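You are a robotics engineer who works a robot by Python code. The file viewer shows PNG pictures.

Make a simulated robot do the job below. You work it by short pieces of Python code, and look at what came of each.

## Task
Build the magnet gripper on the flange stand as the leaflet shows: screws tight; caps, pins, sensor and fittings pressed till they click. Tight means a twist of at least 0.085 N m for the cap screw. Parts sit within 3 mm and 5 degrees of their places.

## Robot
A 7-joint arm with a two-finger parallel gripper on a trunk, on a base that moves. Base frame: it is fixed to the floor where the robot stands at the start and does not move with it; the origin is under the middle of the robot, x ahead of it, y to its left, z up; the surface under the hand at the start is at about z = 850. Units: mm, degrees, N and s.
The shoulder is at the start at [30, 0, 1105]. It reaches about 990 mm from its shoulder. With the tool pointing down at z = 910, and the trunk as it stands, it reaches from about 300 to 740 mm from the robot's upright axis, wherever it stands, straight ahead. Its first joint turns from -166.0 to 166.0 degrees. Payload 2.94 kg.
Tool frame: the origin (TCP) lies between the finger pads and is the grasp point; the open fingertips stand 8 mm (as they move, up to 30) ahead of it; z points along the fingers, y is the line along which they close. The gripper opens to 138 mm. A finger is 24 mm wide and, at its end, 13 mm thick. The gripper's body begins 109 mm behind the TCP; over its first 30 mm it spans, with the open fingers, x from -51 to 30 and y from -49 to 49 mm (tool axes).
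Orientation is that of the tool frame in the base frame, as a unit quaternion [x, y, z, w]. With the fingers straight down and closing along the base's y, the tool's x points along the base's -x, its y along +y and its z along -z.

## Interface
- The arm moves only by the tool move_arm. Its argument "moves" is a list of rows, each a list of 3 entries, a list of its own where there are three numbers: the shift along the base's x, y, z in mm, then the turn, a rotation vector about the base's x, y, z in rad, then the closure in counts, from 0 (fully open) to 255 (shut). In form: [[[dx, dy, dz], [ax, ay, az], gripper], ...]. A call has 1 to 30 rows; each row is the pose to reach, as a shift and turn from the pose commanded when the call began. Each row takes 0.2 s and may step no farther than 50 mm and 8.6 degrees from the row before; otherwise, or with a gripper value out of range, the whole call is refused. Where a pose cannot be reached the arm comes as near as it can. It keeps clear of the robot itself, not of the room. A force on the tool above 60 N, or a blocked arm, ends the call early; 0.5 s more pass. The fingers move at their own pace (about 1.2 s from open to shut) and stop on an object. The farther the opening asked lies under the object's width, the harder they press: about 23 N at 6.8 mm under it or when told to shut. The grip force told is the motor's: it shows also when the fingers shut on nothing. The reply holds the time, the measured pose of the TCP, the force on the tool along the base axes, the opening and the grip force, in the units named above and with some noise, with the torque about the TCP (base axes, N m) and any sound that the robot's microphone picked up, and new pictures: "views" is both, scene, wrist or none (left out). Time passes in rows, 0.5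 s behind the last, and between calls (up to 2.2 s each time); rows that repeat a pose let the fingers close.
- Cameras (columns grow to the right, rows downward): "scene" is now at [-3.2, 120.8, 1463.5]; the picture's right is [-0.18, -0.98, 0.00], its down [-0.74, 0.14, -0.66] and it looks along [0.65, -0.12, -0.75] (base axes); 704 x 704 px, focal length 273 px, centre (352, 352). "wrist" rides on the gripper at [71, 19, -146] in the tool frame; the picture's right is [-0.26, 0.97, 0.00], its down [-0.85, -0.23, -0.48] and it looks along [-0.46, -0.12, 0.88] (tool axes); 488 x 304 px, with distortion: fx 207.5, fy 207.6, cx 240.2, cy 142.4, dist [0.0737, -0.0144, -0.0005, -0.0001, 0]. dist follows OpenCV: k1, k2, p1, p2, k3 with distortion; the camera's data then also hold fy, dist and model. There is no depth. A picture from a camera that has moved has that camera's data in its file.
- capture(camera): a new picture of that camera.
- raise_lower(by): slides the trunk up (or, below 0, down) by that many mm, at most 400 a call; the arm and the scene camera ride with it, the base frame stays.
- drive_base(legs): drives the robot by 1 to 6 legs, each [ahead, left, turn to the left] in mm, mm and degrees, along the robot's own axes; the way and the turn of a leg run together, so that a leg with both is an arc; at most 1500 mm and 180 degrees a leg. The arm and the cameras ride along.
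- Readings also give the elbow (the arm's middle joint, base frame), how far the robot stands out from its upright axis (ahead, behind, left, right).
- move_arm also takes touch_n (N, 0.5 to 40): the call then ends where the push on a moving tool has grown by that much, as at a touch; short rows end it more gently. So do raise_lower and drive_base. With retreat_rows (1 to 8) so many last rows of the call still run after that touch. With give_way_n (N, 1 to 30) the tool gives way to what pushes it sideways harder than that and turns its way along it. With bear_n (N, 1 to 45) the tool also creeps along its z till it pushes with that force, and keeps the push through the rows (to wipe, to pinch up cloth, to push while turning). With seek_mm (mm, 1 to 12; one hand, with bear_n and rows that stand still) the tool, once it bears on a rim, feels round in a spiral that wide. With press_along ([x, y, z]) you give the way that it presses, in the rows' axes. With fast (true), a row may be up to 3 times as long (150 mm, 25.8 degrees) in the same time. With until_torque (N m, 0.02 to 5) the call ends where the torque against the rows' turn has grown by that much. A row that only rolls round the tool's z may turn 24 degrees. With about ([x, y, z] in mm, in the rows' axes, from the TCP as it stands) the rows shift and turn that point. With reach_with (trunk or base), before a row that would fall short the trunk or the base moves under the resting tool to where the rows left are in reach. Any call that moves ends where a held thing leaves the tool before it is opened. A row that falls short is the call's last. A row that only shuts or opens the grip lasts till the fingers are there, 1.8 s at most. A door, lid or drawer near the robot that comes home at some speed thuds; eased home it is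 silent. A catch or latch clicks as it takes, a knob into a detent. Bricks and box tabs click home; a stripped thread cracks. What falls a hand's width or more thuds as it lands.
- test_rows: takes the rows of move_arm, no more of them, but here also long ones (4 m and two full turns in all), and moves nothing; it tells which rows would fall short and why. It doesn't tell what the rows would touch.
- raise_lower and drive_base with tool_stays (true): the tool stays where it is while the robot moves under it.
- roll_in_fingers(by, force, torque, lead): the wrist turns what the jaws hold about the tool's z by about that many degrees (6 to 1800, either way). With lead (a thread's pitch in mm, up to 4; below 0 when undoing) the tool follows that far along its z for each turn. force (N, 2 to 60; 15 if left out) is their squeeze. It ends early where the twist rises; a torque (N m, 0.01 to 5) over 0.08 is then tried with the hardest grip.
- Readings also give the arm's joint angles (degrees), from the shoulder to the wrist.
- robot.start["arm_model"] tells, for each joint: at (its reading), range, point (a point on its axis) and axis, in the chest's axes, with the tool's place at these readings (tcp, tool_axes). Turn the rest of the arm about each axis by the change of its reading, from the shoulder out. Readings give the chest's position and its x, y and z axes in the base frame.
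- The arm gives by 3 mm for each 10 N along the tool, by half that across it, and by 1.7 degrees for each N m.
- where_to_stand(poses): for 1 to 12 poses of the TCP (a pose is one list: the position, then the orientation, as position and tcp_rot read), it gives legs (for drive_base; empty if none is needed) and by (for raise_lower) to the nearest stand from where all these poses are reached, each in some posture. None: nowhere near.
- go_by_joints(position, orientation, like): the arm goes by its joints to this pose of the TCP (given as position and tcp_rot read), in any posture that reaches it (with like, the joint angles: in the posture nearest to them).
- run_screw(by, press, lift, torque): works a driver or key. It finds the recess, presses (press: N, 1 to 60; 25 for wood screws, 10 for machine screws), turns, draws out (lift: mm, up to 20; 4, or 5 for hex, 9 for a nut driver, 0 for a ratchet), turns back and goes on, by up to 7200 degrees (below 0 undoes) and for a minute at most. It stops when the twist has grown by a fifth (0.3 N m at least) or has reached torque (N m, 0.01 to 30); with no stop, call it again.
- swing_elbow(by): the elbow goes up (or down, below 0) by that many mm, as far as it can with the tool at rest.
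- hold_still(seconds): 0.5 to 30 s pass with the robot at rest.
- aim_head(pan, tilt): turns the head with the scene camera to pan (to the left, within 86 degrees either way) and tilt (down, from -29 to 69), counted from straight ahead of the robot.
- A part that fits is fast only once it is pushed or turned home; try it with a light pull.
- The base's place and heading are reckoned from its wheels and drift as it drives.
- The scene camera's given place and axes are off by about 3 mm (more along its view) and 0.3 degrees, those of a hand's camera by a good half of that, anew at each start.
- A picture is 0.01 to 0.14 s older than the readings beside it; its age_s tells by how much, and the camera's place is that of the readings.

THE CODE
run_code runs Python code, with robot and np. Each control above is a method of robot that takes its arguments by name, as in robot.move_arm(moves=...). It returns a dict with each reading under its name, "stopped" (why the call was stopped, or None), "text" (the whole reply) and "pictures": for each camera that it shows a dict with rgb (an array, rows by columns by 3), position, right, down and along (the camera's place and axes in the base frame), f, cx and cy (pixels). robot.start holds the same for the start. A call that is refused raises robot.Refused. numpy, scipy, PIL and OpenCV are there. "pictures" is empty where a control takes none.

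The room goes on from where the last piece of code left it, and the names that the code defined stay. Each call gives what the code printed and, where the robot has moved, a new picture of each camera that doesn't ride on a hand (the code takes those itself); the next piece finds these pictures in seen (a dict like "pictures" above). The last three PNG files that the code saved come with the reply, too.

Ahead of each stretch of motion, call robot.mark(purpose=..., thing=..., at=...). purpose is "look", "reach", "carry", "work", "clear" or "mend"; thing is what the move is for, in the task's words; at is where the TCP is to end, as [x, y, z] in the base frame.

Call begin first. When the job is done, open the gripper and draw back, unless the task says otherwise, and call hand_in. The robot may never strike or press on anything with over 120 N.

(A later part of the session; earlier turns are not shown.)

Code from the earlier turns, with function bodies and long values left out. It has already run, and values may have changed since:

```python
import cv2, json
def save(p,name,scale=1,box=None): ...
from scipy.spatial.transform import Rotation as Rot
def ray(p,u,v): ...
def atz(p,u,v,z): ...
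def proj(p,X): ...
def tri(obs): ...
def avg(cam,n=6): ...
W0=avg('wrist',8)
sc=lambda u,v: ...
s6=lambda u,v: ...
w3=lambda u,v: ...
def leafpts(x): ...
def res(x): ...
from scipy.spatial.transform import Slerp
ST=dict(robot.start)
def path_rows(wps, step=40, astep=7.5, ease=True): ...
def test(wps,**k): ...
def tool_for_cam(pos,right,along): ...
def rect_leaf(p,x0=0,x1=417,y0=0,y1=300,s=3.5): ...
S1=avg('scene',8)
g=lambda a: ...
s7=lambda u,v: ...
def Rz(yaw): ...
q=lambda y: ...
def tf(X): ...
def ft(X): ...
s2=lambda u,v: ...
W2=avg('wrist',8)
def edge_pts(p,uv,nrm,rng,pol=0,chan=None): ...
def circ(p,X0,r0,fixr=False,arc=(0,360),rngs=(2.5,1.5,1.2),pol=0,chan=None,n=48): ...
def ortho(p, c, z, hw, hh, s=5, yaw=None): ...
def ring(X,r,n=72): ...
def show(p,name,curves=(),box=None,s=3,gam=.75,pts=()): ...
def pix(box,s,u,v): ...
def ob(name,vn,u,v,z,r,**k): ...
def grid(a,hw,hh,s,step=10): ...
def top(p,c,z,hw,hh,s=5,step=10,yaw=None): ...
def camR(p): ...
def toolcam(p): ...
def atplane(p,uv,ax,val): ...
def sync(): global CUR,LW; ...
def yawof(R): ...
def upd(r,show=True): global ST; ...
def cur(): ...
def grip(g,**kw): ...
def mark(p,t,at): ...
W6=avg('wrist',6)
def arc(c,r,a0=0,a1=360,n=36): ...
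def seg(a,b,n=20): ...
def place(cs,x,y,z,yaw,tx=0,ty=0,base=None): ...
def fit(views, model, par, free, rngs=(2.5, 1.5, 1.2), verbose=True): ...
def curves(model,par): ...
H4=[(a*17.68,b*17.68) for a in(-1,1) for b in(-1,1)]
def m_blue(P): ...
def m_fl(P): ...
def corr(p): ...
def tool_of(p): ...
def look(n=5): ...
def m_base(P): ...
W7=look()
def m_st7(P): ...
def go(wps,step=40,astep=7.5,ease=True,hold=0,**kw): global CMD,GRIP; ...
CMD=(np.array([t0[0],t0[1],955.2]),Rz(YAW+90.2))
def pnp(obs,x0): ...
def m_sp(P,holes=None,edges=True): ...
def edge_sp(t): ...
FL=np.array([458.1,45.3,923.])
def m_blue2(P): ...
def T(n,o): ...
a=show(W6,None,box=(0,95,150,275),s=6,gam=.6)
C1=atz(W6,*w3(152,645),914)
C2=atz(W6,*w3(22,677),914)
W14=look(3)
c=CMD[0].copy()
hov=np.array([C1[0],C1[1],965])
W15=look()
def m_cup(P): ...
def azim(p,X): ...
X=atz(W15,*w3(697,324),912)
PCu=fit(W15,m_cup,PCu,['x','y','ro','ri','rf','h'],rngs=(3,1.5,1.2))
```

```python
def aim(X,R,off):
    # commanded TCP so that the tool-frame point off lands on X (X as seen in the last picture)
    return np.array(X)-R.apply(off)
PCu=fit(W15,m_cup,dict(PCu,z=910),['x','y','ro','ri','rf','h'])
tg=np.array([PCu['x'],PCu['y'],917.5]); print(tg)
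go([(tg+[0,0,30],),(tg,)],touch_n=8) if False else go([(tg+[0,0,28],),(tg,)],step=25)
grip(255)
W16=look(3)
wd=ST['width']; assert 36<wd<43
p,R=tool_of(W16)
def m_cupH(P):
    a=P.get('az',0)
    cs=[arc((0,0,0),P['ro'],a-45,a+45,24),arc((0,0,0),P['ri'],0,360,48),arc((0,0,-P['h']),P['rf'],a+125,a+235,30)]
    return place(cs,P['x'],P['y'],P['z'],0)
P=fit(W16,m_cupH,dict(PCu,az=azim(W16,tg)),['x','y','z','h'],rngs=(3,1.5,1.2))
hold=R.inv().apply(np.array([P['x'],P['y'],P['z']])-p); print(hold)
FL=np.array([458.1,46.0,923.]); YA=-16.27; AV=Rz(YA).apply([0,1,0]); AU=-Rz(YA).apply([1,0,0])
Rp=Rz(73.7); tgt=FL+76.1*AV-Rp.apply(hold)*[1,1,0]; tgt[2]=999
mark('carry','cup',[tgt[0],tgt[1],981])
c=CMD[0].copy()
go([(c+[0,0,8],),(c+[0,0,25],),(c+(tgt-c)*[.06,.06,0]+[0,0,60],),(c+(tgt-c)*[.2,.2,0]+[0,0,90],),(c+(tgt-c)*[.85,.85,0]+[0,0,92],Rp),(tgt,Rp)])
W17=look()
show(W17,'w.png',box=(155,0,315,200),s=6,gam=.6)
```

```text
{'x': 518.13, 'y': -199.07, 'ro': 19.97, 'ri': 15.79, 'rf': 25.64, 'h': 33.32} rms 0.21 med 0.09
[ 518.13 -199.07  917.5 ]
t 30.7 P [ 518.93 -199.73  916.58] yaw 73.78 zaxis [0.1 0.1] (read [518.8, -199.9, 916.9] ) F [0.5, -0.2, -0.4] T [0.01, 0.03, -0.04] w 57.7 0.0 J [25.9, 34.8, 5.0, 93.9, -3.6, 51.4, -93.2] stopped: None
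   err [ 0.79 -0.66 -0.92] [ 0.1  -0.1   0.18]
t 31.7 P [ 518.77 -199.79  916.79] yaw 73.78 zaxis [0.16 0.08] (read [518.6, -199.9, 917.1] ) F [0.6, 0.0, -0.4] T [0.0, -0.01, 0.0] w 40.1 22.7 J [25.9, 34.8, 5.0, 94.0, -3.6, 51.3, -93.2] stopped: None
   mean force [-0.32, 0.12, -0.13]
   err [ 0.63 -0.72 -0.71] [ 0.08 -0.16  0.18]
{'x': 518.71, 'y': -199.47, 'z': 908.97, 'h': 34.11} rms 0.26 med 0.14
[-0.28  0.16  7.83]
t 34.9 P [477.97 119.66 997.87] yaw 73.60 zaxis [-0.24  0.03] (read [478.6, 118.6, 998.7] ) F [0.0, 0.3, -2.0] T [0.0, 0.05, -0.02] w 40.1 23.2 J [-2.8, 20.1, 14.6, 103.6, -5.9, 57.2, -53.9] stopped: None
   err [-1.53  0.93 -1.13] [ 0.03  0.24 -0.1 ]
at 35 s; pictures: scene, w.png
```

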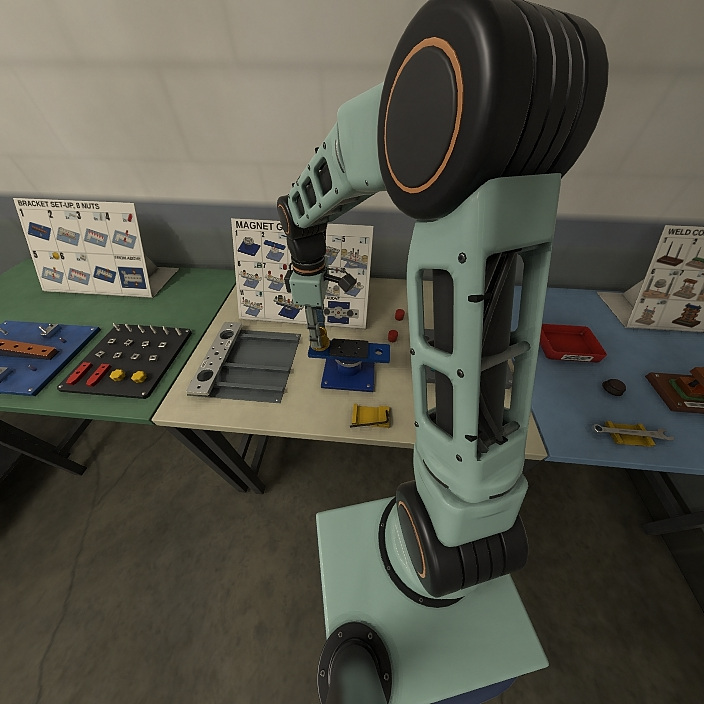

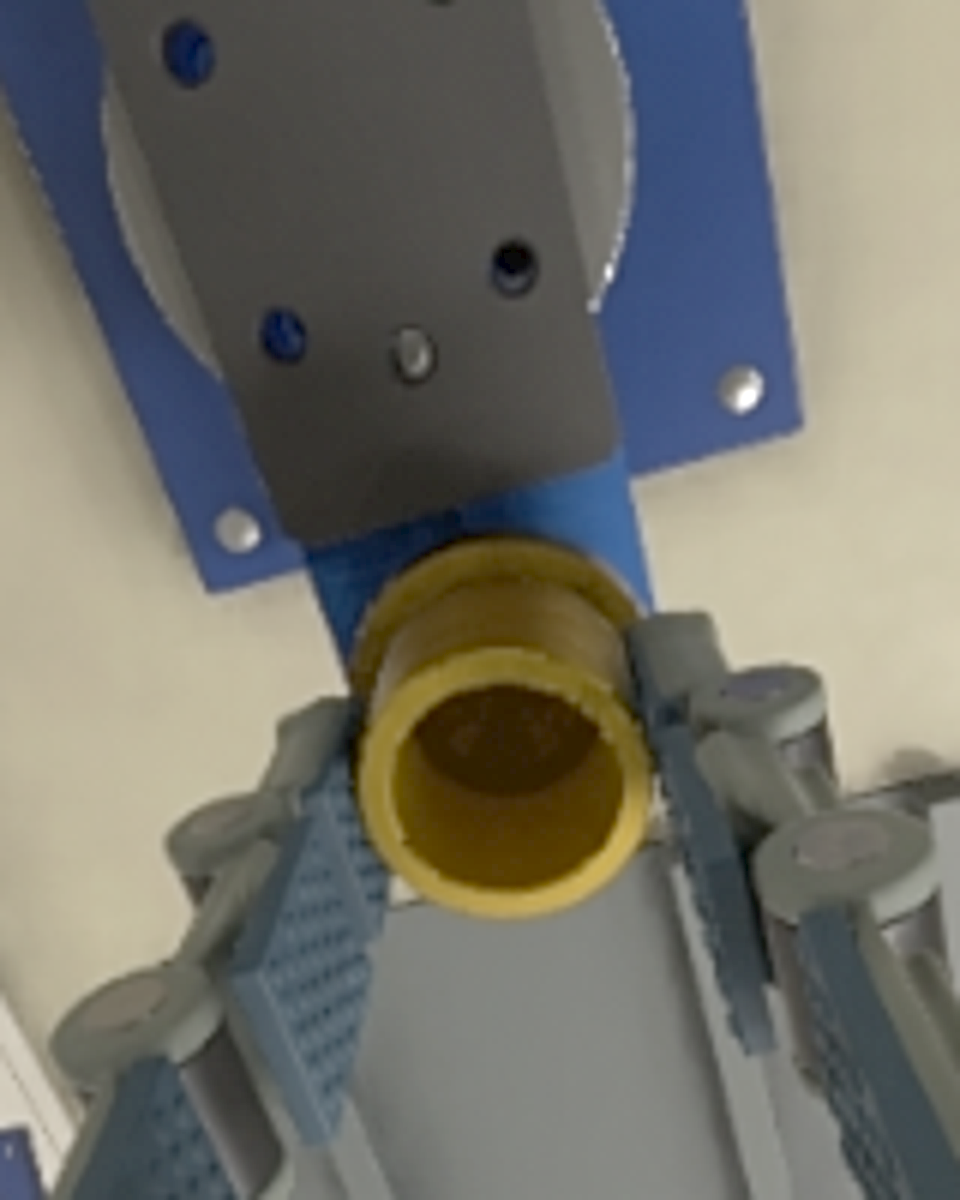

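```python
def tipz(w): return 30-100*(np.cos(np.radians(3.5))-np.sqrt(1-(np.sin(np.radians(-3.5))+w/200)**2))
def box(xs,ys,zs): return np.array([(x,y,z) for x in xs for y in ys for z in zs],float)
def cyl(c,r,z0,z1): return np.vstack([ring([c[0],c[1],z0],r,24),ring([c[0],c[1],z1],r,24)])
def mask_of(p,w,occ=(),dil=3):
    m=np.zeros(p['rgb'].shape[:2],np.uint8); tp,R=tool_of(p); t=tipz(w); hs=list(occ)
    for s in(-1,1):
        hs+=[tp+R.apply(b) for b in (box((-13,13),(s*w/2,s*(w/2+15)),(t-65,t+1)),box((-17,17),(s*(w/2+4),s*(w/2+26)),(t-75,t-22)),box((-18,18),(s*w/2,s*(w/2+28)),(-100,t-62)))]
    for h in hs: cv2.fillConvexPoly(m,cv2.convexHull(np.round(proj(p,h)).astype(np.int32)),1)
    cv2.fillPoly(m,[np.array([(0,304),(30,282),(125,262),(410,216),(488,285),(488,304)],np.int32)],1)
    return cv2.dilate(m,np.ones((2*dil+1,)*2,np.uint8))
def masked(model,par,p,m):
    keep=[]
    for c in model(par):
        uv=np.round(proj(p,c[0])).astype(int); ok=(uv[:,0]>3)&(uv[:,0]<484)&(uv[:,1]>3)&(uv[:,1]<300)
        ok[ok]=m[uv[ok,1],uv[ok,0]]==0; keep.append(ok)
    return lambda P:[(c[0][k],c[1][k])+tuple(c[2:]) for c,k in zip(model(P),keep) if k.sum()>2]
def m_st2(P):
    cs=[arc((a,b,8),3.2,n=14) for a,b in H4+[(25,0),(-25,0)]]
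    cs+=[seg((-42,-28,7.5),(42,-28,7.5)),seg((42,28,7.5),(-42,28,7.5))]
    cs+=[seg((P['e'],-22,7.7),(P['e'],22,7.7))]
    for s in(-1,1): cs+=[seg((s*52,-28,-.3),(s*98,-28,-.3)),seg((s*52,28,-.3),(s*98,28,-.3))]
    cs+=[arc((s*76.1,0,0),10) for s in P.get('holes',())]
    return place(cs,P['x'],P['y'],P['z'],P['yaw'])
def cupocc(p,hold):
    tp,R=tool_of(p); c=tp+R.apply(hold); return [cyl(c,21,c[2],c[2]-35),cyl(c,26,c[2]-32,c[2]-41)],c
occ,c=cupocc(W17,hold)
P0=dict(x=FL[0],y=FL[1],z=933.7,yaw=73.7,e=48)
mm=masked(m_st2,P0,W17,mask_of(W17,40,occ))
Q=fit(W17,mm,P0,['x','y','z','yaw'],rngs=(3,1.5,1.2))
Q=fit(W17,mm,P0,['x','y','yaw'],rngs=(3,1.5,1.2))
P=fit(W17,m_cupH,dict(P,x=c[0],y=c[1],z=c[2],az=azim(W17,c)),['x','y','z','h']); print(c)
hole=np.array([Q['x'],Q['y'],0])+76.1*Rz(Q['yaw']-90).apply([0,1,0]); d=hole-[P['x'],P['y'],0]; print(hole,d)
show(W17,'w.png',curves(mm,Q)+curves(m_cupH,P),box=(155,0,315,200),s=6,gam=.6)
```

```text
{'x': 457.29, 'y': 46.51, 'z': 933.7, 'yaw': 73.75} rms 0.38 med 0.19
{'x': 457.3, 'y': 46.52, 'yaw': 73.75} rms 0.38 med 0.19
{'x': 478.38, 'y': 120.32, 'z': 988.85, 'h': 35.22} rms 0.26 med 0.12
[477.86 119.98 990.05]
[478.59 119.58   0.  ] [ 0.21 -0.75  0.  ]
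at 35 s; pictures: w.png
```

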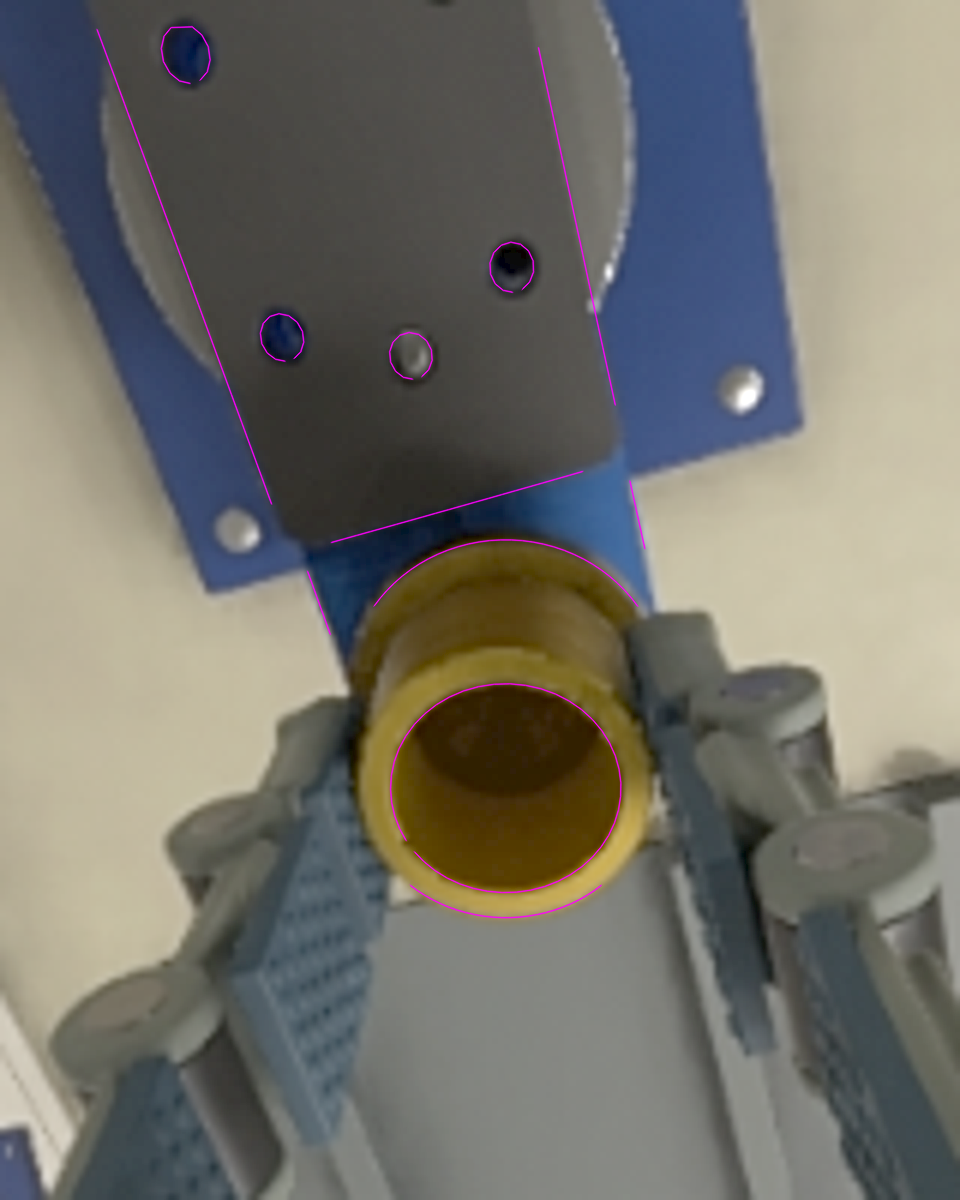

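```python
t0=np.array([479.2,118.8,0])
r=go([(t0+[0,0,993],),(t0+[0,0,977],)],touch_n=6,step=5)
W18=look()
occ,c=cupocc(W18,hold)
mm=masked(m_st2,P0,W18,mask_of(W18,40,occ)); Q=fit(W18,mm,P0,['x','y','z','yaw'],rngs=(3,1.5,1.2))
P=fit(W18,m_cupH,dict(P,x=c[0],y=c[1],z=c[2],az=azim(W18,c)),['x','y','z','h'])
hole=np.array([Q['x'],Q['y'],0])+76.1*Rz(Q['yaw']-90).apply([0,1,0]); print(hole-[P['x'],P['y'],0],P['z']-Q['z'])
```

```text
t 36.8 P [479.44 118.83 983.26] yaw 73.68 zaxis [-0.09  0.11] (read [480.0, 117.9, 981.4] ) F [0.2, -0.1, 0.1] T [0.03, 0.02, 0.03] w 40.1 22.9 J [-2.8, 21.4, 14.5, 104.5, -6.2, 55.0, -53.7] stopped: stopped in row 7: the force on the tool changed by as much as was asked; the commanded pose now lies on the row's line, as far along as the tool got
   stopped in row 7 the force on the tool changed by as much as was asked; the commanded pose now lies on the row's line, as far along as the tool got
   err [0.24 0.03 0.  ] [ 0.11  0.09 -0.02]
{'x': 457.42, 'y': 46.16, 'z': 934.13, 'yaw': 73.45} rms 0.43 med 0.25
{'x': 479.8, 'y': 119.69, 'z': 974.55, 'h': 35.72} rms 0.31 med 0.19
[-0.7  -0.59  0.  ] 40.41378211121321
at 37 s; pictures: scene
```

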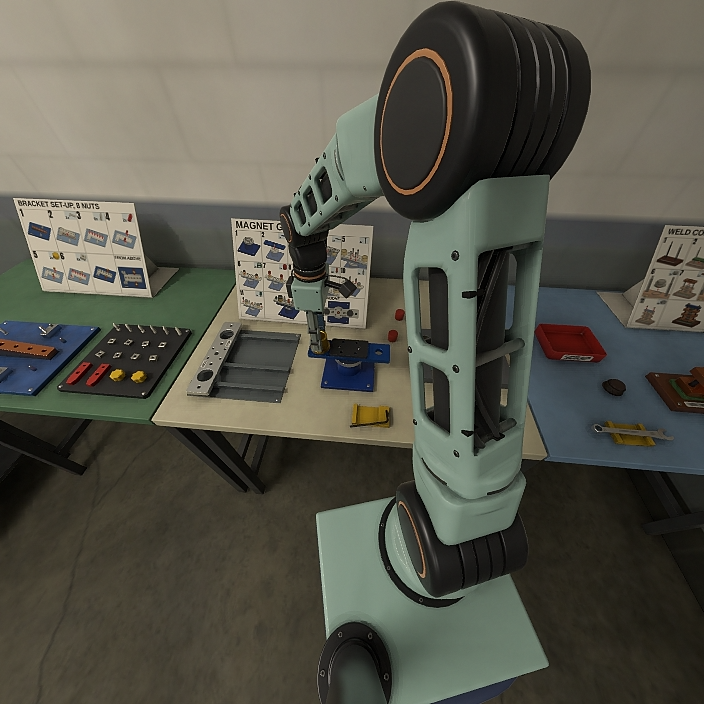

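```python
X=atz(W15,*w3(620,70),909.5); X,rr,e=circ(W15,X,15.8); print(X,rr,e)
mark('clear','cup',CMD[0]+[0,0,32])
grip(148)
W19=look(2)
c=CMD[0].copy(); hov=np.array([X[0],X[1],955])
mark('reach','cup',[X[0],X[1],917])
go([(c+[0,0,32],),(c+(hov-c)*[.2,.2,0]+[0,0,36],),(c+(hov-c)*[.85,.85,0]+[0,0,0],),(hov,Rz(73.6),148)],step=45)
W20=look()
P=fit(W20,m_cup,dict(PCu,x=X[0],y=X[1],z=909.5,az=azim(W20,X)),['x','y','z','h'],rngs=(3,1.5,1.2))
show(W20,'w.png',curves(m_cup,P),s=3,gam=.6)
show(W19,'w0.png',box=(155,0,315,200),s=4,gam=.6)
```

```text
[ 496.73 -272.14  909.5 ] 15.797774879289232 0.18799146506537853
t 37.4 P [479.38 118.8  983.23] yaw 73.68 zaxis [-0.12  0.1 ] (read [480.0, 117.9, 981.4] ) F [-0.1, -0.6, -0.1] T [0.0, 0.0, 0.02] w 58.5 0.1 J [-2.8, 21.4, 14.5, 104.5, -6.2, 55.0, -53.7] stopped: None
   mean force [-0.04, 0.1, -0.1]
   err [ 0.18 -0.   -0.03] [ 0.1   0.12 -0.02]
t 40.2 P [ 496.31 -271.74  953.63] yaw 73.72 zaxis [-0.21  0.15] (read [496.7, -273.4, 954.0] ) F [0.1, 0.5, 0.2] T [0.0, -0.02, 0.0] w 58.5 0.1 J [33.3, 33.9, 4.1, 88.7, -2.6, 57.8, -102.1] stopped: None
   err [-0.43  0.4  -1.37] [0.15 0.21 0.12]
{'x': 497.05, 'y': -270.09, 'z': 908.79, 'h': 32.75} rms 0.21 med 0.17
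at 40 s; pictures: scene, w.png, w0.png
```

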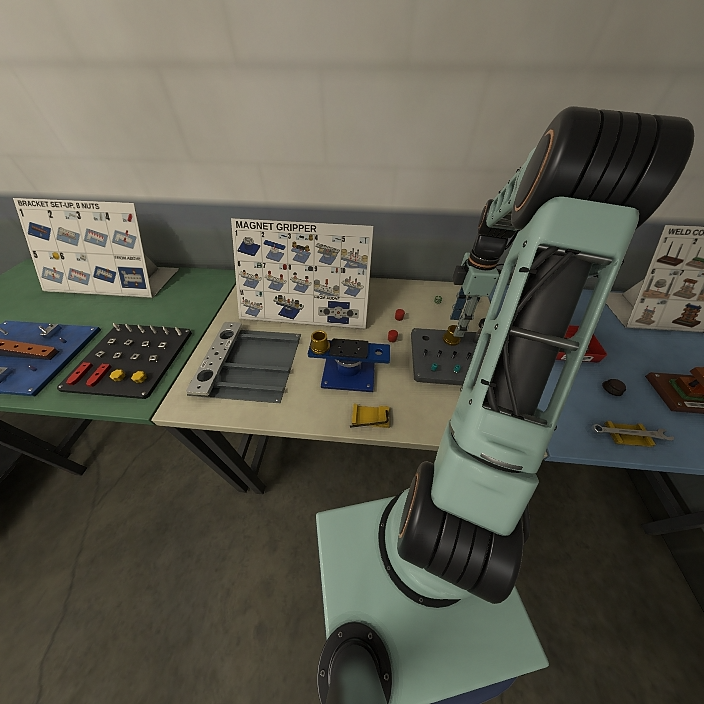

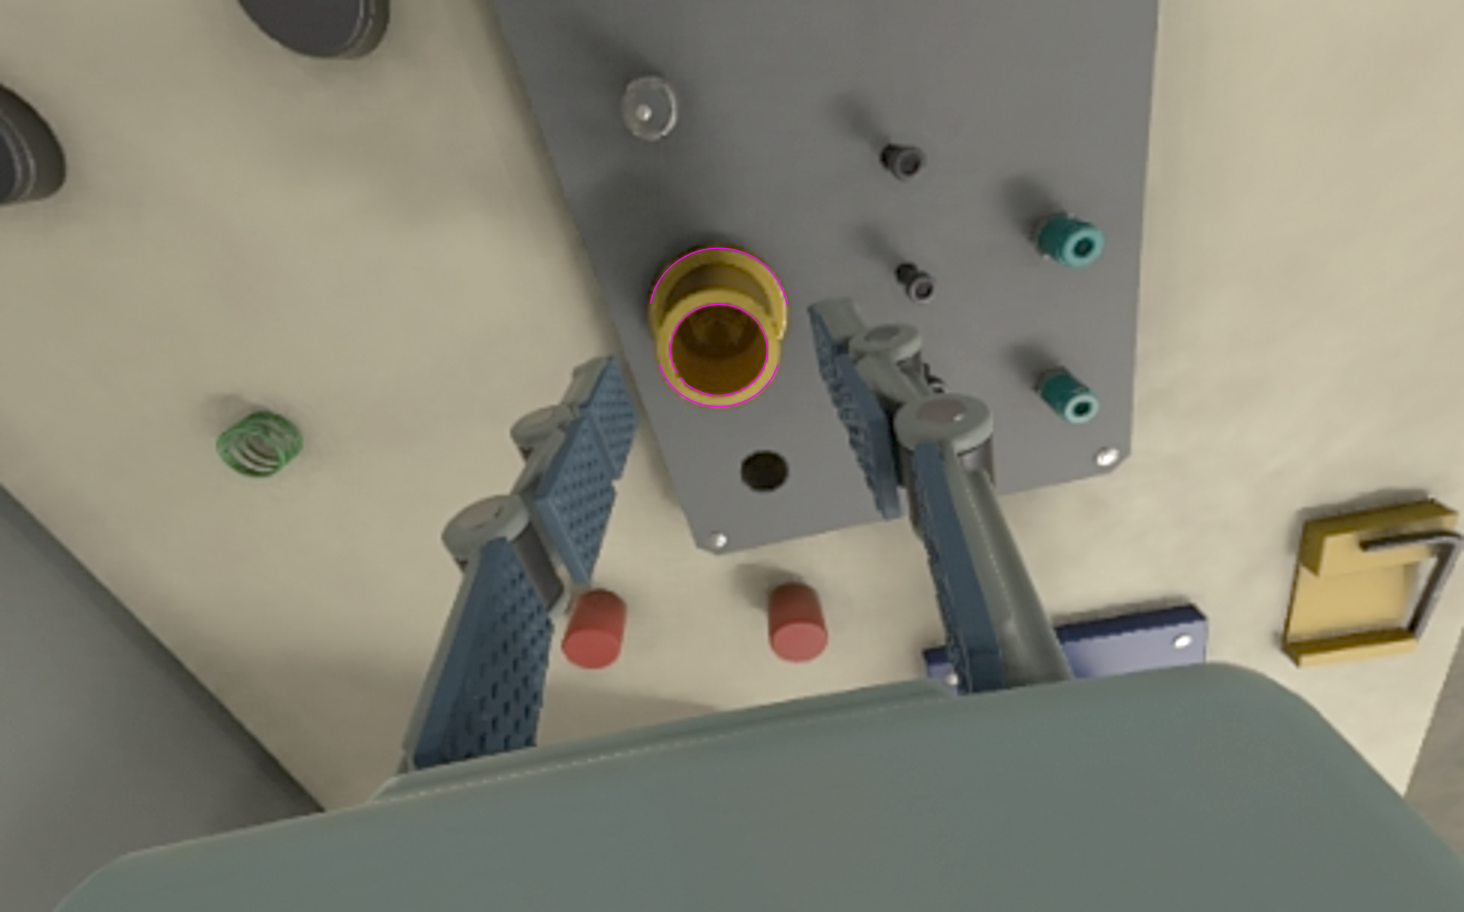

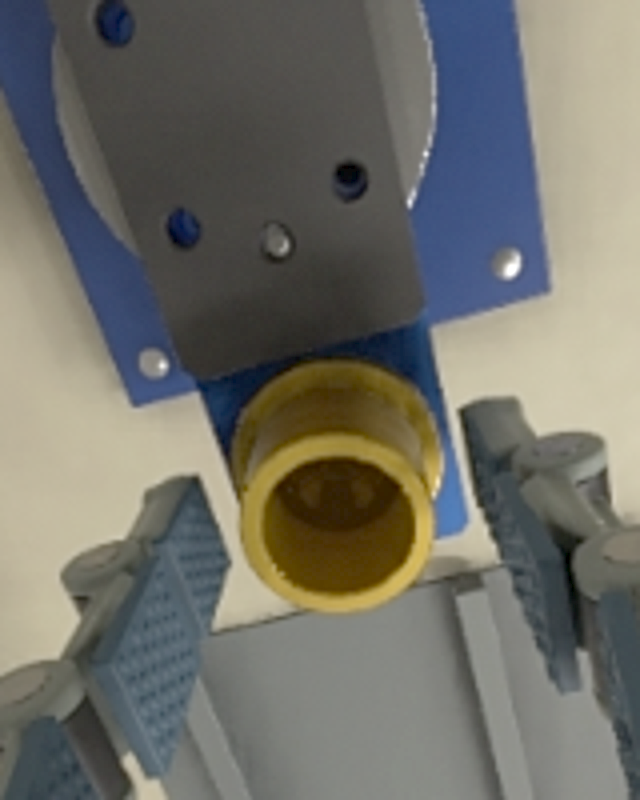

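```python
tg=np.array([P['x'],P['y']-.3,917.3])
go([(tg+[0,0,24],),(tg,)],step=25)
grip(255)
W21=look(3); wd=ST['width']; assert 36<wd<43
p,R=tool_of(W21)
P=fit(W21,m_cupH,dict(P,az=azim(W21,tg)),['x','y','z','h'],rngs=(3,1.5,1.2))
hold=R.inv().apply(np.array([P['x'],P['y'],P['z']])-p); print(hold)
FL=np.array([457.8,46.2,923.])
tgt=FL-76.1*AV-Rp.apply(hold)*[1,1,0]; tgt[2]=999
mark('carry','cup',[tgt[0],tgt[1],982])
c=CMD[0].copy()
go([(c+[0,0,8],),(c+[0,0,25],),(c+(tgt-c)*[.08,.08,0]+[0,0,60],),(c+(tgt-c)*[.3,.3,0]+[0,0,85],),(c+(tgt-c)*[.85,.85,0]+[0,0,88],Rp),(tgt,Rp)])
W22=look()
def m_st3(P):
    return m_st2(P)+place([seg((-104.5,-22,-10),(-104.5,22,-10)),seg((104.5,-22,-.3),(104.5,22,-.3))][:0],P['x'],P['y'],P['z'],P['yaw'])
occ,c=cupocc(W22,hold)
P0=dict(x=FL[0],y=FL[1],z=933.7,yaw=73.7,e=48)
occ2=occ+[cyl(FL+76.1*AV,26,934,975)]
mm=masked(m_st2,P0,W22,mask_of(W22,40,occ2))
Q=fit(W22,mm,P0,['x','y','yaw'],rngs=(3,1.5,1.2))
P=fit(W22,m_cupH,dict(P,x=c[0],y=c[1],z=c[2],az=azim(W22,c)),['x','y','z','h']); print(c)
hole=np.array([Q['x'],Q['y'],0])-76.1*Rz(Q['yaw']-90).apply([0,1,0]); d=hole-[P['x'],P['y'],0]; print(hole,d)
show(W22,'w.png',curves(mm,Q)+curves(m_cupH,P),box=(155,0,315,230),s=6,gam=.6)
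```

```text
t 41.2 P [ 496.97 -270.61  915.88] yaw 73.69 zaxis [-0.12  0.05] (read [496.8, -272.1, 915.0] ) F [-1.3, -0.3, 0.5] T [0.02, 0.01, -0.02] w 58.5 0.0 J [33.0, 36.7, 4.0, 90.8, -3.0, 52.9, -101.7] stopped: None
   err [-0.08 -0.22 -1.42] [0.05 0.12 0.09]
t 42.0 P [ 496.97 -270.59  916.  ] yaw 73.69 zaxis [-0.04  0.02] (read [496.8, -272.2, 915.1] ) F [0.2, 0.0, 0.4] T [-0.02, -0.03, 0.02] w 40.1 22.8 J [33.0, 36.6, 4.0, 90.9, -3.0, 52.8, -101.7] stopped: None
   mean force [0.19, 0.03, -0.37]
   err [-0.08 -0.21 -1.3 ] [0.02 0.04 0.09]
{'x': 496.83, 'y': -270.38, 'z': 909.76, 'h': 34.02} rms 0.27 med 0.16
[-0.17  0.19  6.23]
t 44.9 P [436.89 -25.95 998.25] yaw 73.60 zaxis [-0.03  0.06] (read [438.0, -26.8, 998.8] ) F [-0.3, -0.3, -0.8] T [0.01, -0.02, -0.02] w 40.1 22.5 J [14.3, 11.9, 11.8, 114.6, -2.9, 53.9, -74.7] stopped: None
   err [ 0.28  1.11 -0.75] [ 0.06  0.03 -0.1 ]
{'x': 458.46, 'y': 45.74, 'yaw': 73.25} rms 0.42 med 0.18
{'x': 436.95, 'y': -25.63, 'z': 991.91, 'h': 42.17} rms 0.29 med 0.17
[436.76 -25.73 992.02]
[436.53 -27.13   0.  ] [-0.42 -1.5   0.  ]
at 45 s; pictures: scene, w.png
```

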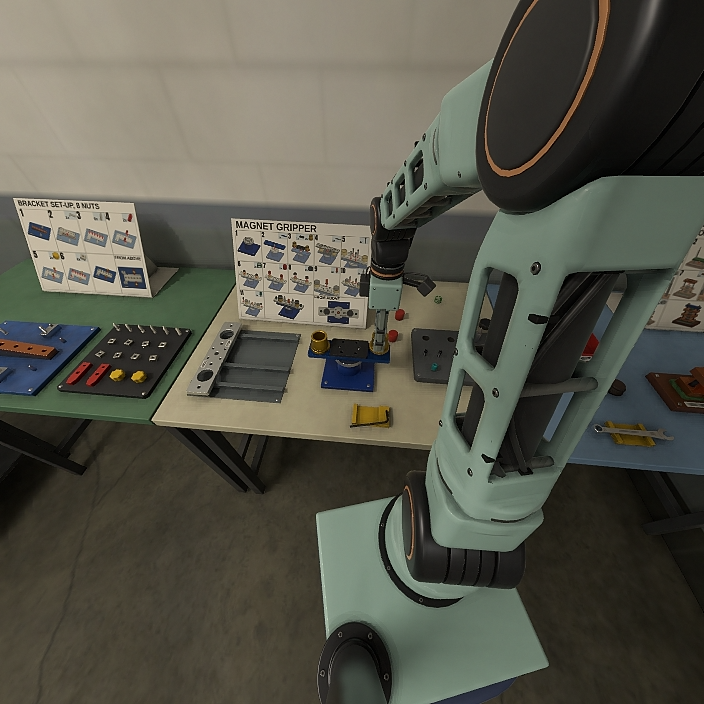

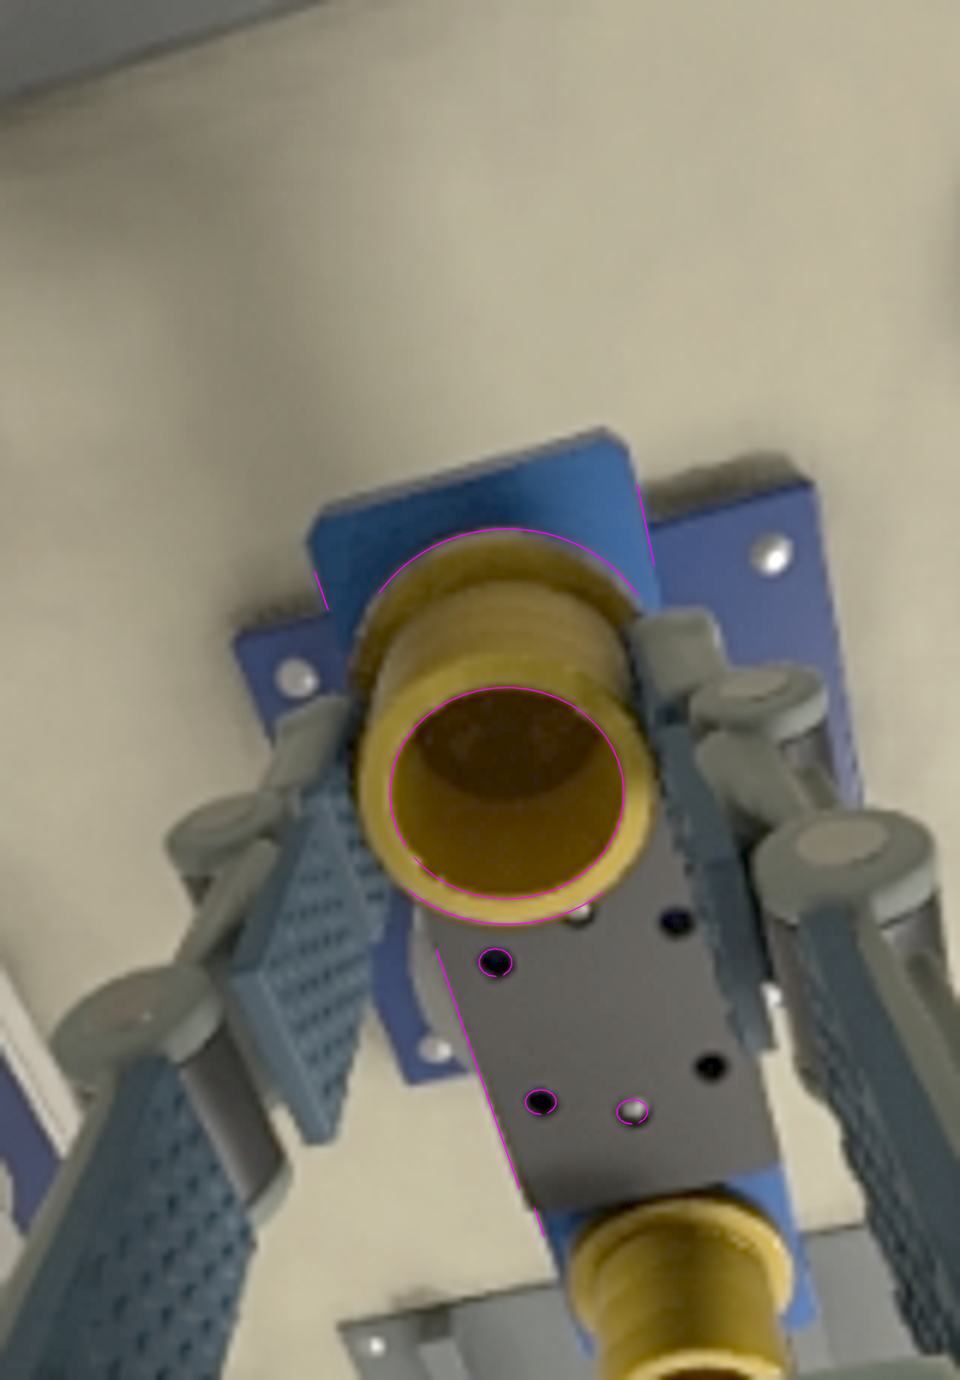

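```python
t0=np.array([436.5,-27.3,0])
r=go([(t0+[0,0,993],),(t0+[0,0,976],)],touch_n=6,step=5)
W23=look()
occ,c=cupocc(W23,hold)
mm=masked(m_st2,P0,W23,mask_of(W23,40,occ+[cyl(FL+76.1*AV,26,934,975)])); Q=fit(W23,mm,P0,['x','y','yaw'],rngs=(3,1.5,1.2))
P=fit(W23,m_cupH,dict(P,x=c[0],y=c[1],z=c[2],az=azim(W23,c)),['x','y','z','h'])
hole=np.array([Q['x'],Q['y'],0])-76.1*Rz(Q['yaw']-90).apply([0,1,0]); print(hole-[P['x'],P['y'],0],P['z']-Q['z'])
save(np.hstack([top(W0,[563,409],877,45,150,4.5),top(W2,[563,409],877,45,150,4.5),top(W6,[563,409],877,45,150,4.5)]),'o.png')
```

```text
t 46.7 P [435.43 -26.99 981.51] yaw 73.68 zaxis [-0.18  0.03] (read [437.4, -27.5, 980.7] ) F [0.5, 0.8, 1.1] T [-0.01, -0.04, 0.02] w 40.1 22.9 J [14.2, 13.4, 11.6, 116.1, -3.4, 51.0, -74.4] stopped: stopped in row 7: the force on the tool changed by as much as was asked; the commanded pose now lies on the row's line, as far along as the tool got
   stopped in row 7 the force on the tool changed by as much as was asked; the commanded pose now lies on the row's line, as far along as the tool got
   err [-1.07  0.31  0.  ] [ 0.03  0.18 -0.02]
{'x': 457.58, 'y': 46.06, 'yaw': 73.13} rms 0.49 med 0.30
{'x': 435.37, 'y': -26.63, 'z': 975.14, 'h': 34.78} rms 0.24 med 0.13
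[ 0.13 -0.14  0.  ] 41.44467196757796
at 47 s; pictures: scene, o.png
```

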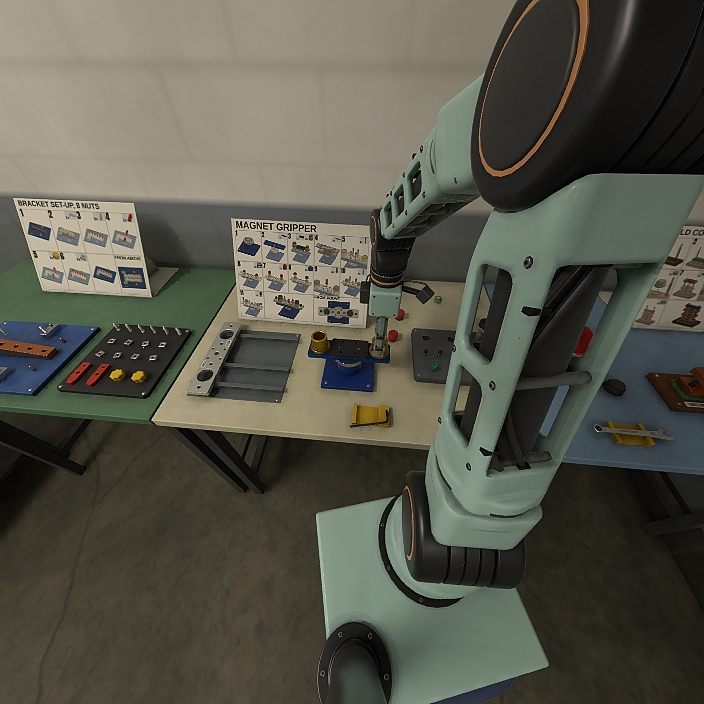

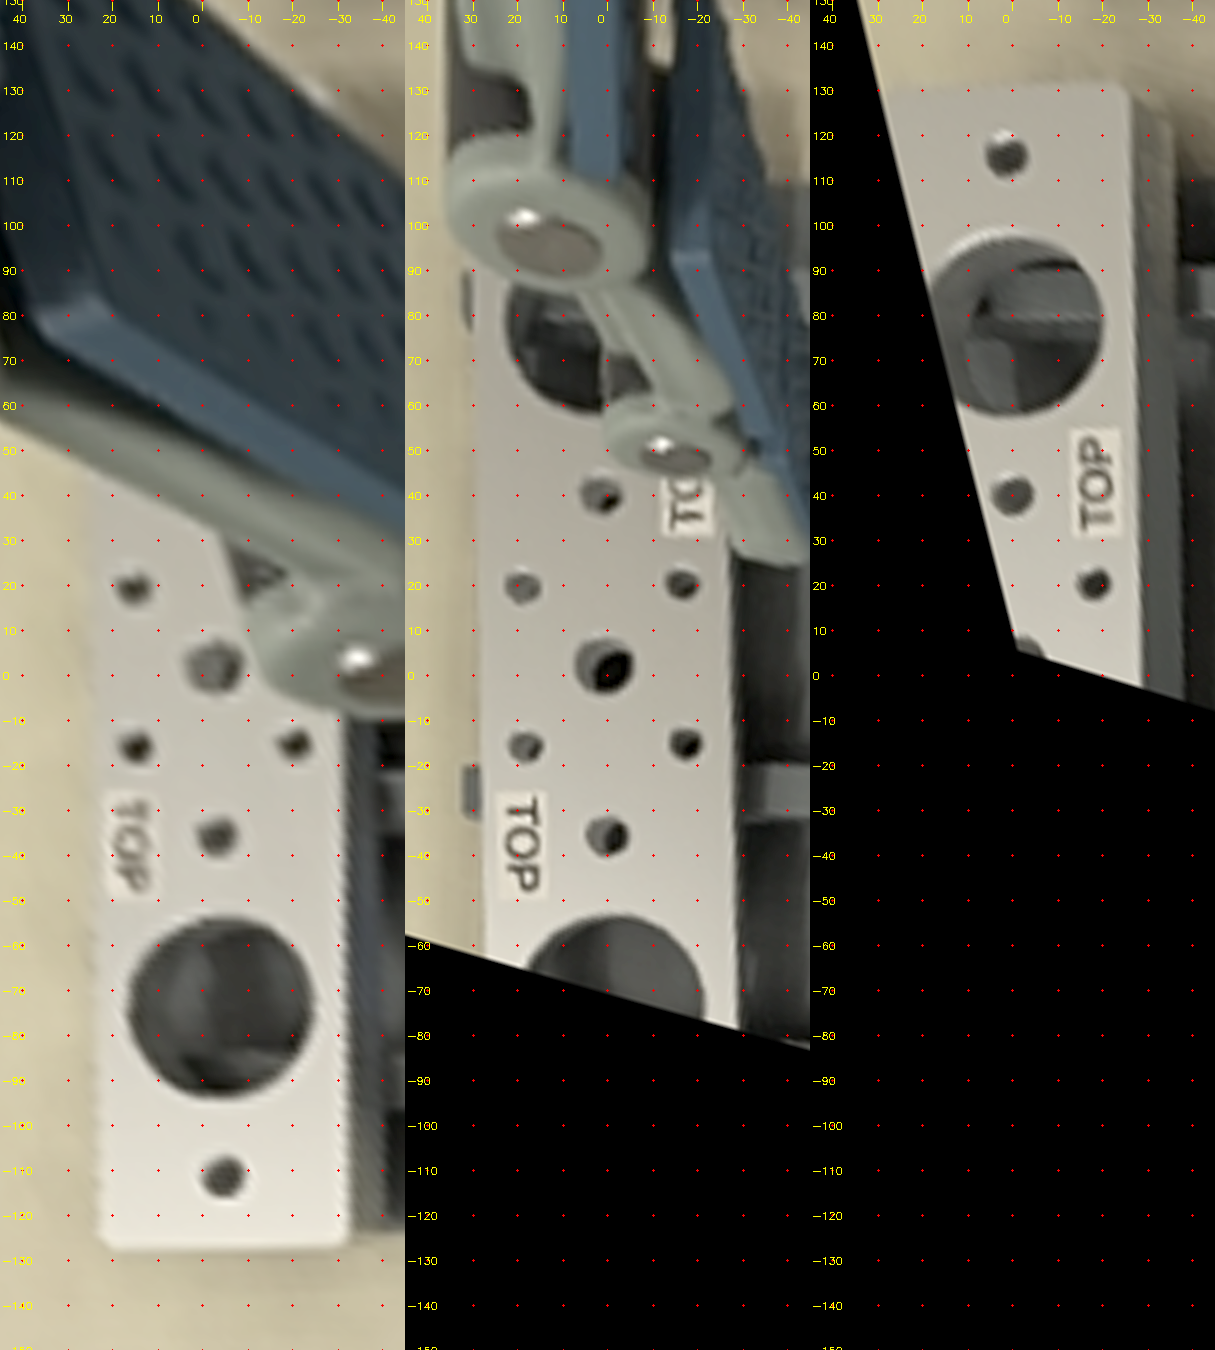

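```python
mark('clear','cup',CMD[0]+[0,0,36])
grip(140)
W24=look(2)
SV=np.array([565,408.7,877]); hov=SV+[0,0,55]; Rv=Rz(-15.6)
c=CMD[0].copy(); sl=Slerp([0,1],Rot.concatenate([CMD[1],Rv]))
mark('reach','top plate',SV+[0,0,20])
go([(c+[0,0,36],),(c+(hov-c)*[.5,.5,0]+[0,0,38],sl(.55),126),(c+(hov-c)*[.92,.92,0]+[0,0,-15],sl(.95)),(hov,Rv)],step=45,astep=8.4)
W25=look()
def m_top(P):
    cs=[arc((0,0,0),P['r0'],n=24)]+[arc((s*P['L'],0,0),P['rc'],n=48) for s in(-1,1) if P.get('cups',1)]
    cs+=[arc((s*P['Lp'],0,0),P['rp'],n=18) for s in(-1,1)]+[arc((s*P['Lf'],0,0),P['rf'],n=18) for s in(-1,1)]
    cs+=[arc((a,b,0),P['rs'],n=14) for a,b in H4]
    cs+=[seg((-124,-P['w'],-.3),(124,-P['w'],-.3),60),seg((124,P['w'],-.3),(-124,P['w'],-.3),60),seg((P['E'],-22,-.3),(P['E'],22,-.3))]
    return place(cs,P['x'],P['y'],P['z'],P['yaw'],P['tx'],P['ty'])
PT=dict(x=SV[0],y=SV[1],z=877,yaw=-15.6,tx=0,ty=0,r0=6.3,L=76.1,rc=20.5,Lp=38,rp=4.3,Lf=114,rf=4.5,rs=3.4,w=28,E=130)
mm=masked(m_top,PT,W25,mask_of(W25,69))
PT=fit(W25,mm,PT,['x','y','z','yaw'],rngs=(3,1.5))
PT=fit(W25,mm,PT,['x','y','z','yaw','r0','L','rc','Lp','rp','Lf','rf','rs','E'],rngs=(1.5,1.2))
show(W25,'w.png',curves(mm,PT),box=(130,0,340,240),s=5,gam=.8)
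show(W24,'w0.png',box=(155,0,315,230),s=4,gam=.6)
```

```text
t 47.4 P [435.32 -26.99 981.51] yaw 73.68 zaxis [-0.18  0.03] (read [437.3, -27.5, 980.7] ) F [0.3, 0.4, 0.6] T [-0.01, -0.01, 0.02] w 62.4 0.0 J [14.2, 13.4, 11.6, 116.1, -3.4, 51.0, -74.4] stopped: None
   mean force [-0.19, -0.3, -0.2]
   err [-1.18  0.31 -0.  ] [ 0.03  0.18 -0.02]
t 50.9 P [563.23 409.63 932.19] yaw -15.57 zaxis [-0.24  0.07] (read [563.7, 410.0, 931.2] ) F [-0.3, -0.5, 0.7] T [0.01, -0.01, 0.03] w 69.5 0.1 J [-35.9, 59.0, 3.7, 46.0, -3.2, 75.1, 54.3] stopped: None
   err [-1.77  0.93  0.19] [0.07 0.24 0.03]
{'x': 562.37, 'y': 408.05, 'z': 876.62, 'yaw': -15.22} rms 0.31 med 0.19
{'x': 562.02, 'y': 408.27, 'z': 877.67, 'yaw': -15.2, 'r0': 5.71, 'L': 75.36, 'rc': 20.1, 'Lp': 37.55, 'rp': 4.09, 'Lf': 112.86, 'rf': 3.94, 'rs': 3.3, 'E': 129.68} rms 0.24 med 0.15
at 51 s; pictures: scene, w.png, w0.png
```

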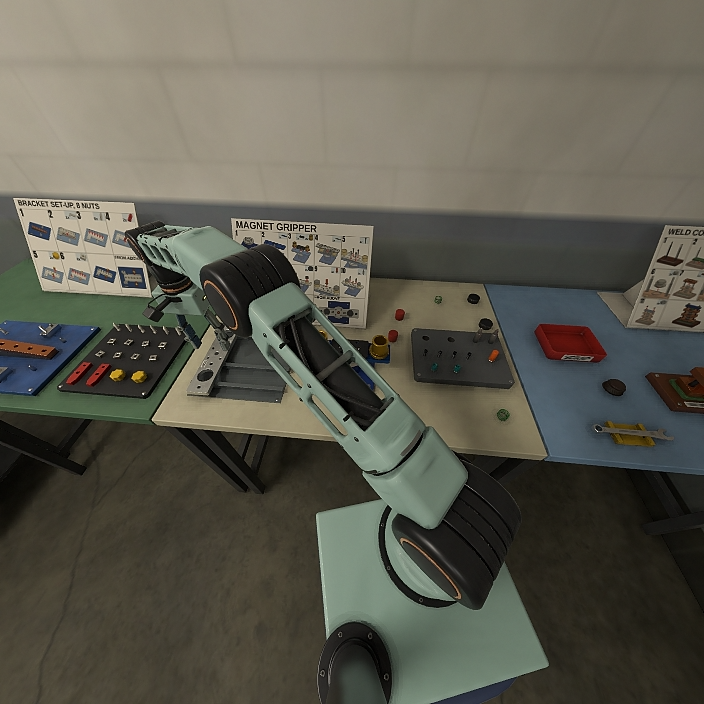

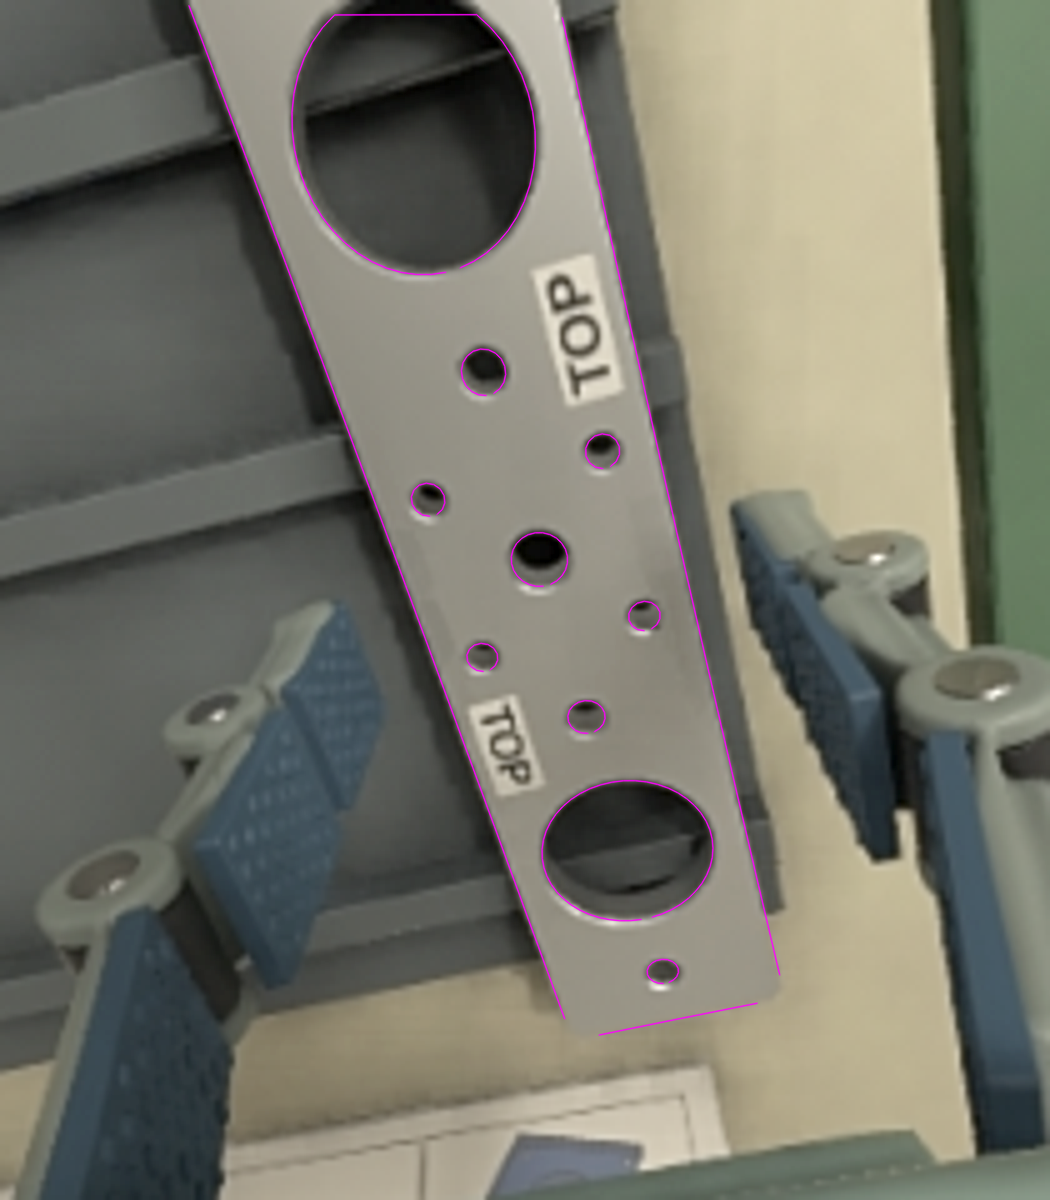

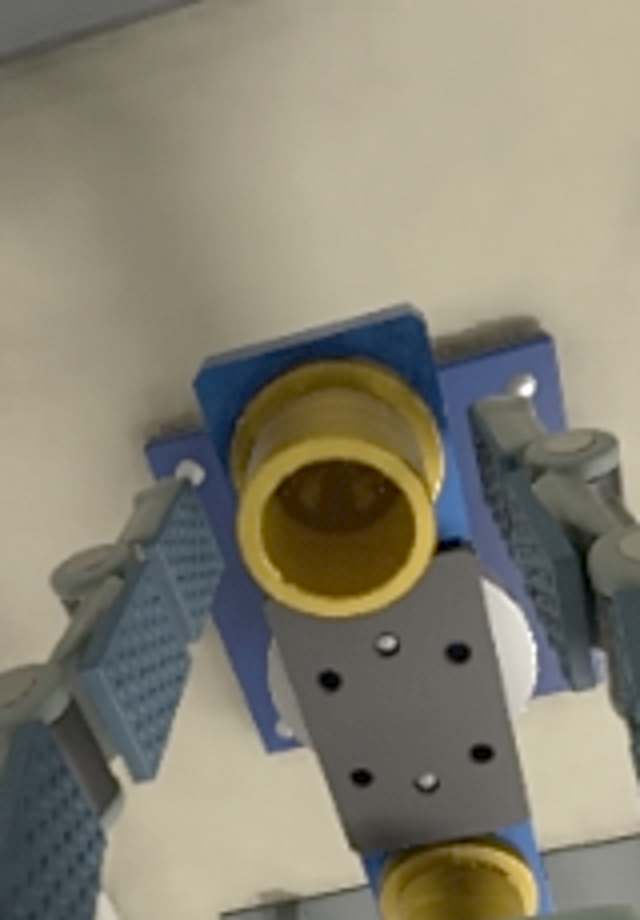

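```python
PT=dict(PT,L=76,Lp=38,Lf=114,E=130.5,rc=20.3,r0=5.8,rp=4.1,rf=4)
PT=fit(W25,mm,PT,['x','y','z','yaw'],rngs=(1.5,1.2))
tg=np.array([PT['x']+.6,PT['y']-.3,PT['z']+20])
go([(tg+[0,0,18],Rz(PT['yaw'])),(tg,)],step=20)
grip(255)
W26=look(3); wd=ST['width']; assert 52<wd<60
p,R=tool_of(W26)
mm=masked(m_top,PT,W26,mask_of(W26,56)); P=fit(W26,mm,PT,['x','y','z','yaw'],rngs=(3,1.5,1.2))
hold=R.inv().apply(np.array([P['x'],P['y'],P['z']])-p); print(hold)
tgt=FL-Rp.apply(hold)*[1,1,0]; tgt[2]=1013
mark('carry','top plate',[tgt[0],tgt[1],974])
c=CMD[0].copy(); sl=Slerp([0,1],Rot.concatenate([CMD[1],Rp]))
go([(c+[0,0,12],),(c+(tgt-c)*[.05,.05,0]+[0,0,55],sl(.03)),(c+(tgt-c)*[.2,.2,0]+[0,0,115],sl(.2)),(c+(tgt-c)*[.4,.4,0]+[0,0,130],sl(.45)),(c+(tgt-c)*[.9,.9,0]+[0,0,128],sl(.95)),(tgt,Rp)],astep=8.4)
W27=look()
show(W27,'w.png',box=(130,0,340,240),s=5,gam=.8)
```

```text
{'x': 562.43, 'y': 408.03, 'z': 876.36, 'yaw': -15.19} rms 0.27 med 0.17
t 51.8 P [563.55 407.89 897.5 ] yaw -15.08 zaxis [-0.16 -0.12] (read [563.0, 407.9, 895.8] ) F [-0.6, 0.0, 0.7] T [-0.02, 0.03, -0.02] w 69.5 0.1 J [-35.8, 60.6, 3.7, 48.8, -3.3, 70.8, 53.9] stopped: None
   err [0.52 0.16 1.14] [-0.12  0.16  0.12]
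t 52.9 P [563.82 407.46 897.71] yaw -15.08 zaxis [-0.13 -0.09] (read [563.3, 407.5, 896.1] ) F [-0.7, -0.5, 0.2] T [0.11, 0.03, -0.03] w 55.9 23.3 J [-35.8, 60.5, 3.7, 48.9, -3.3, 70.7, 53.8] stopped: None
   mean force [-0.23, -0.11, 0.0]
   err [ 0.8  -0.28  1.35] [-0.09  0.13  0.11]
{'x': 563.54, 'y': 407.67, 'z': 876.71, 'yaw': -15.25} rms 0.31 med 0.18
[ 0.29  0.17 21.  ]
t 55.0 P [ 536.35  314.62 1016.  ] yaw 8.64 zaxis [0.11 0.29] (read [537.1, 315.1, 1016.0] ) F [-0.2, -0.4, -0.1] T [0.06, -0.03, 0.0] w 0.2 18.6 J [-26.8, 39.0, 8.5, 69.3, -5.5, 71.8, 26.4] stopped: stopped in row 9: the held thing left the tool; the commanded pose is now the measured one
   stopped in row 9 the held thing left the tool; the commanded pose is now the measured one
   err [0. 0. 0.] [0. 0. 0.]
at 55 s; pictures: scene, w.png
```

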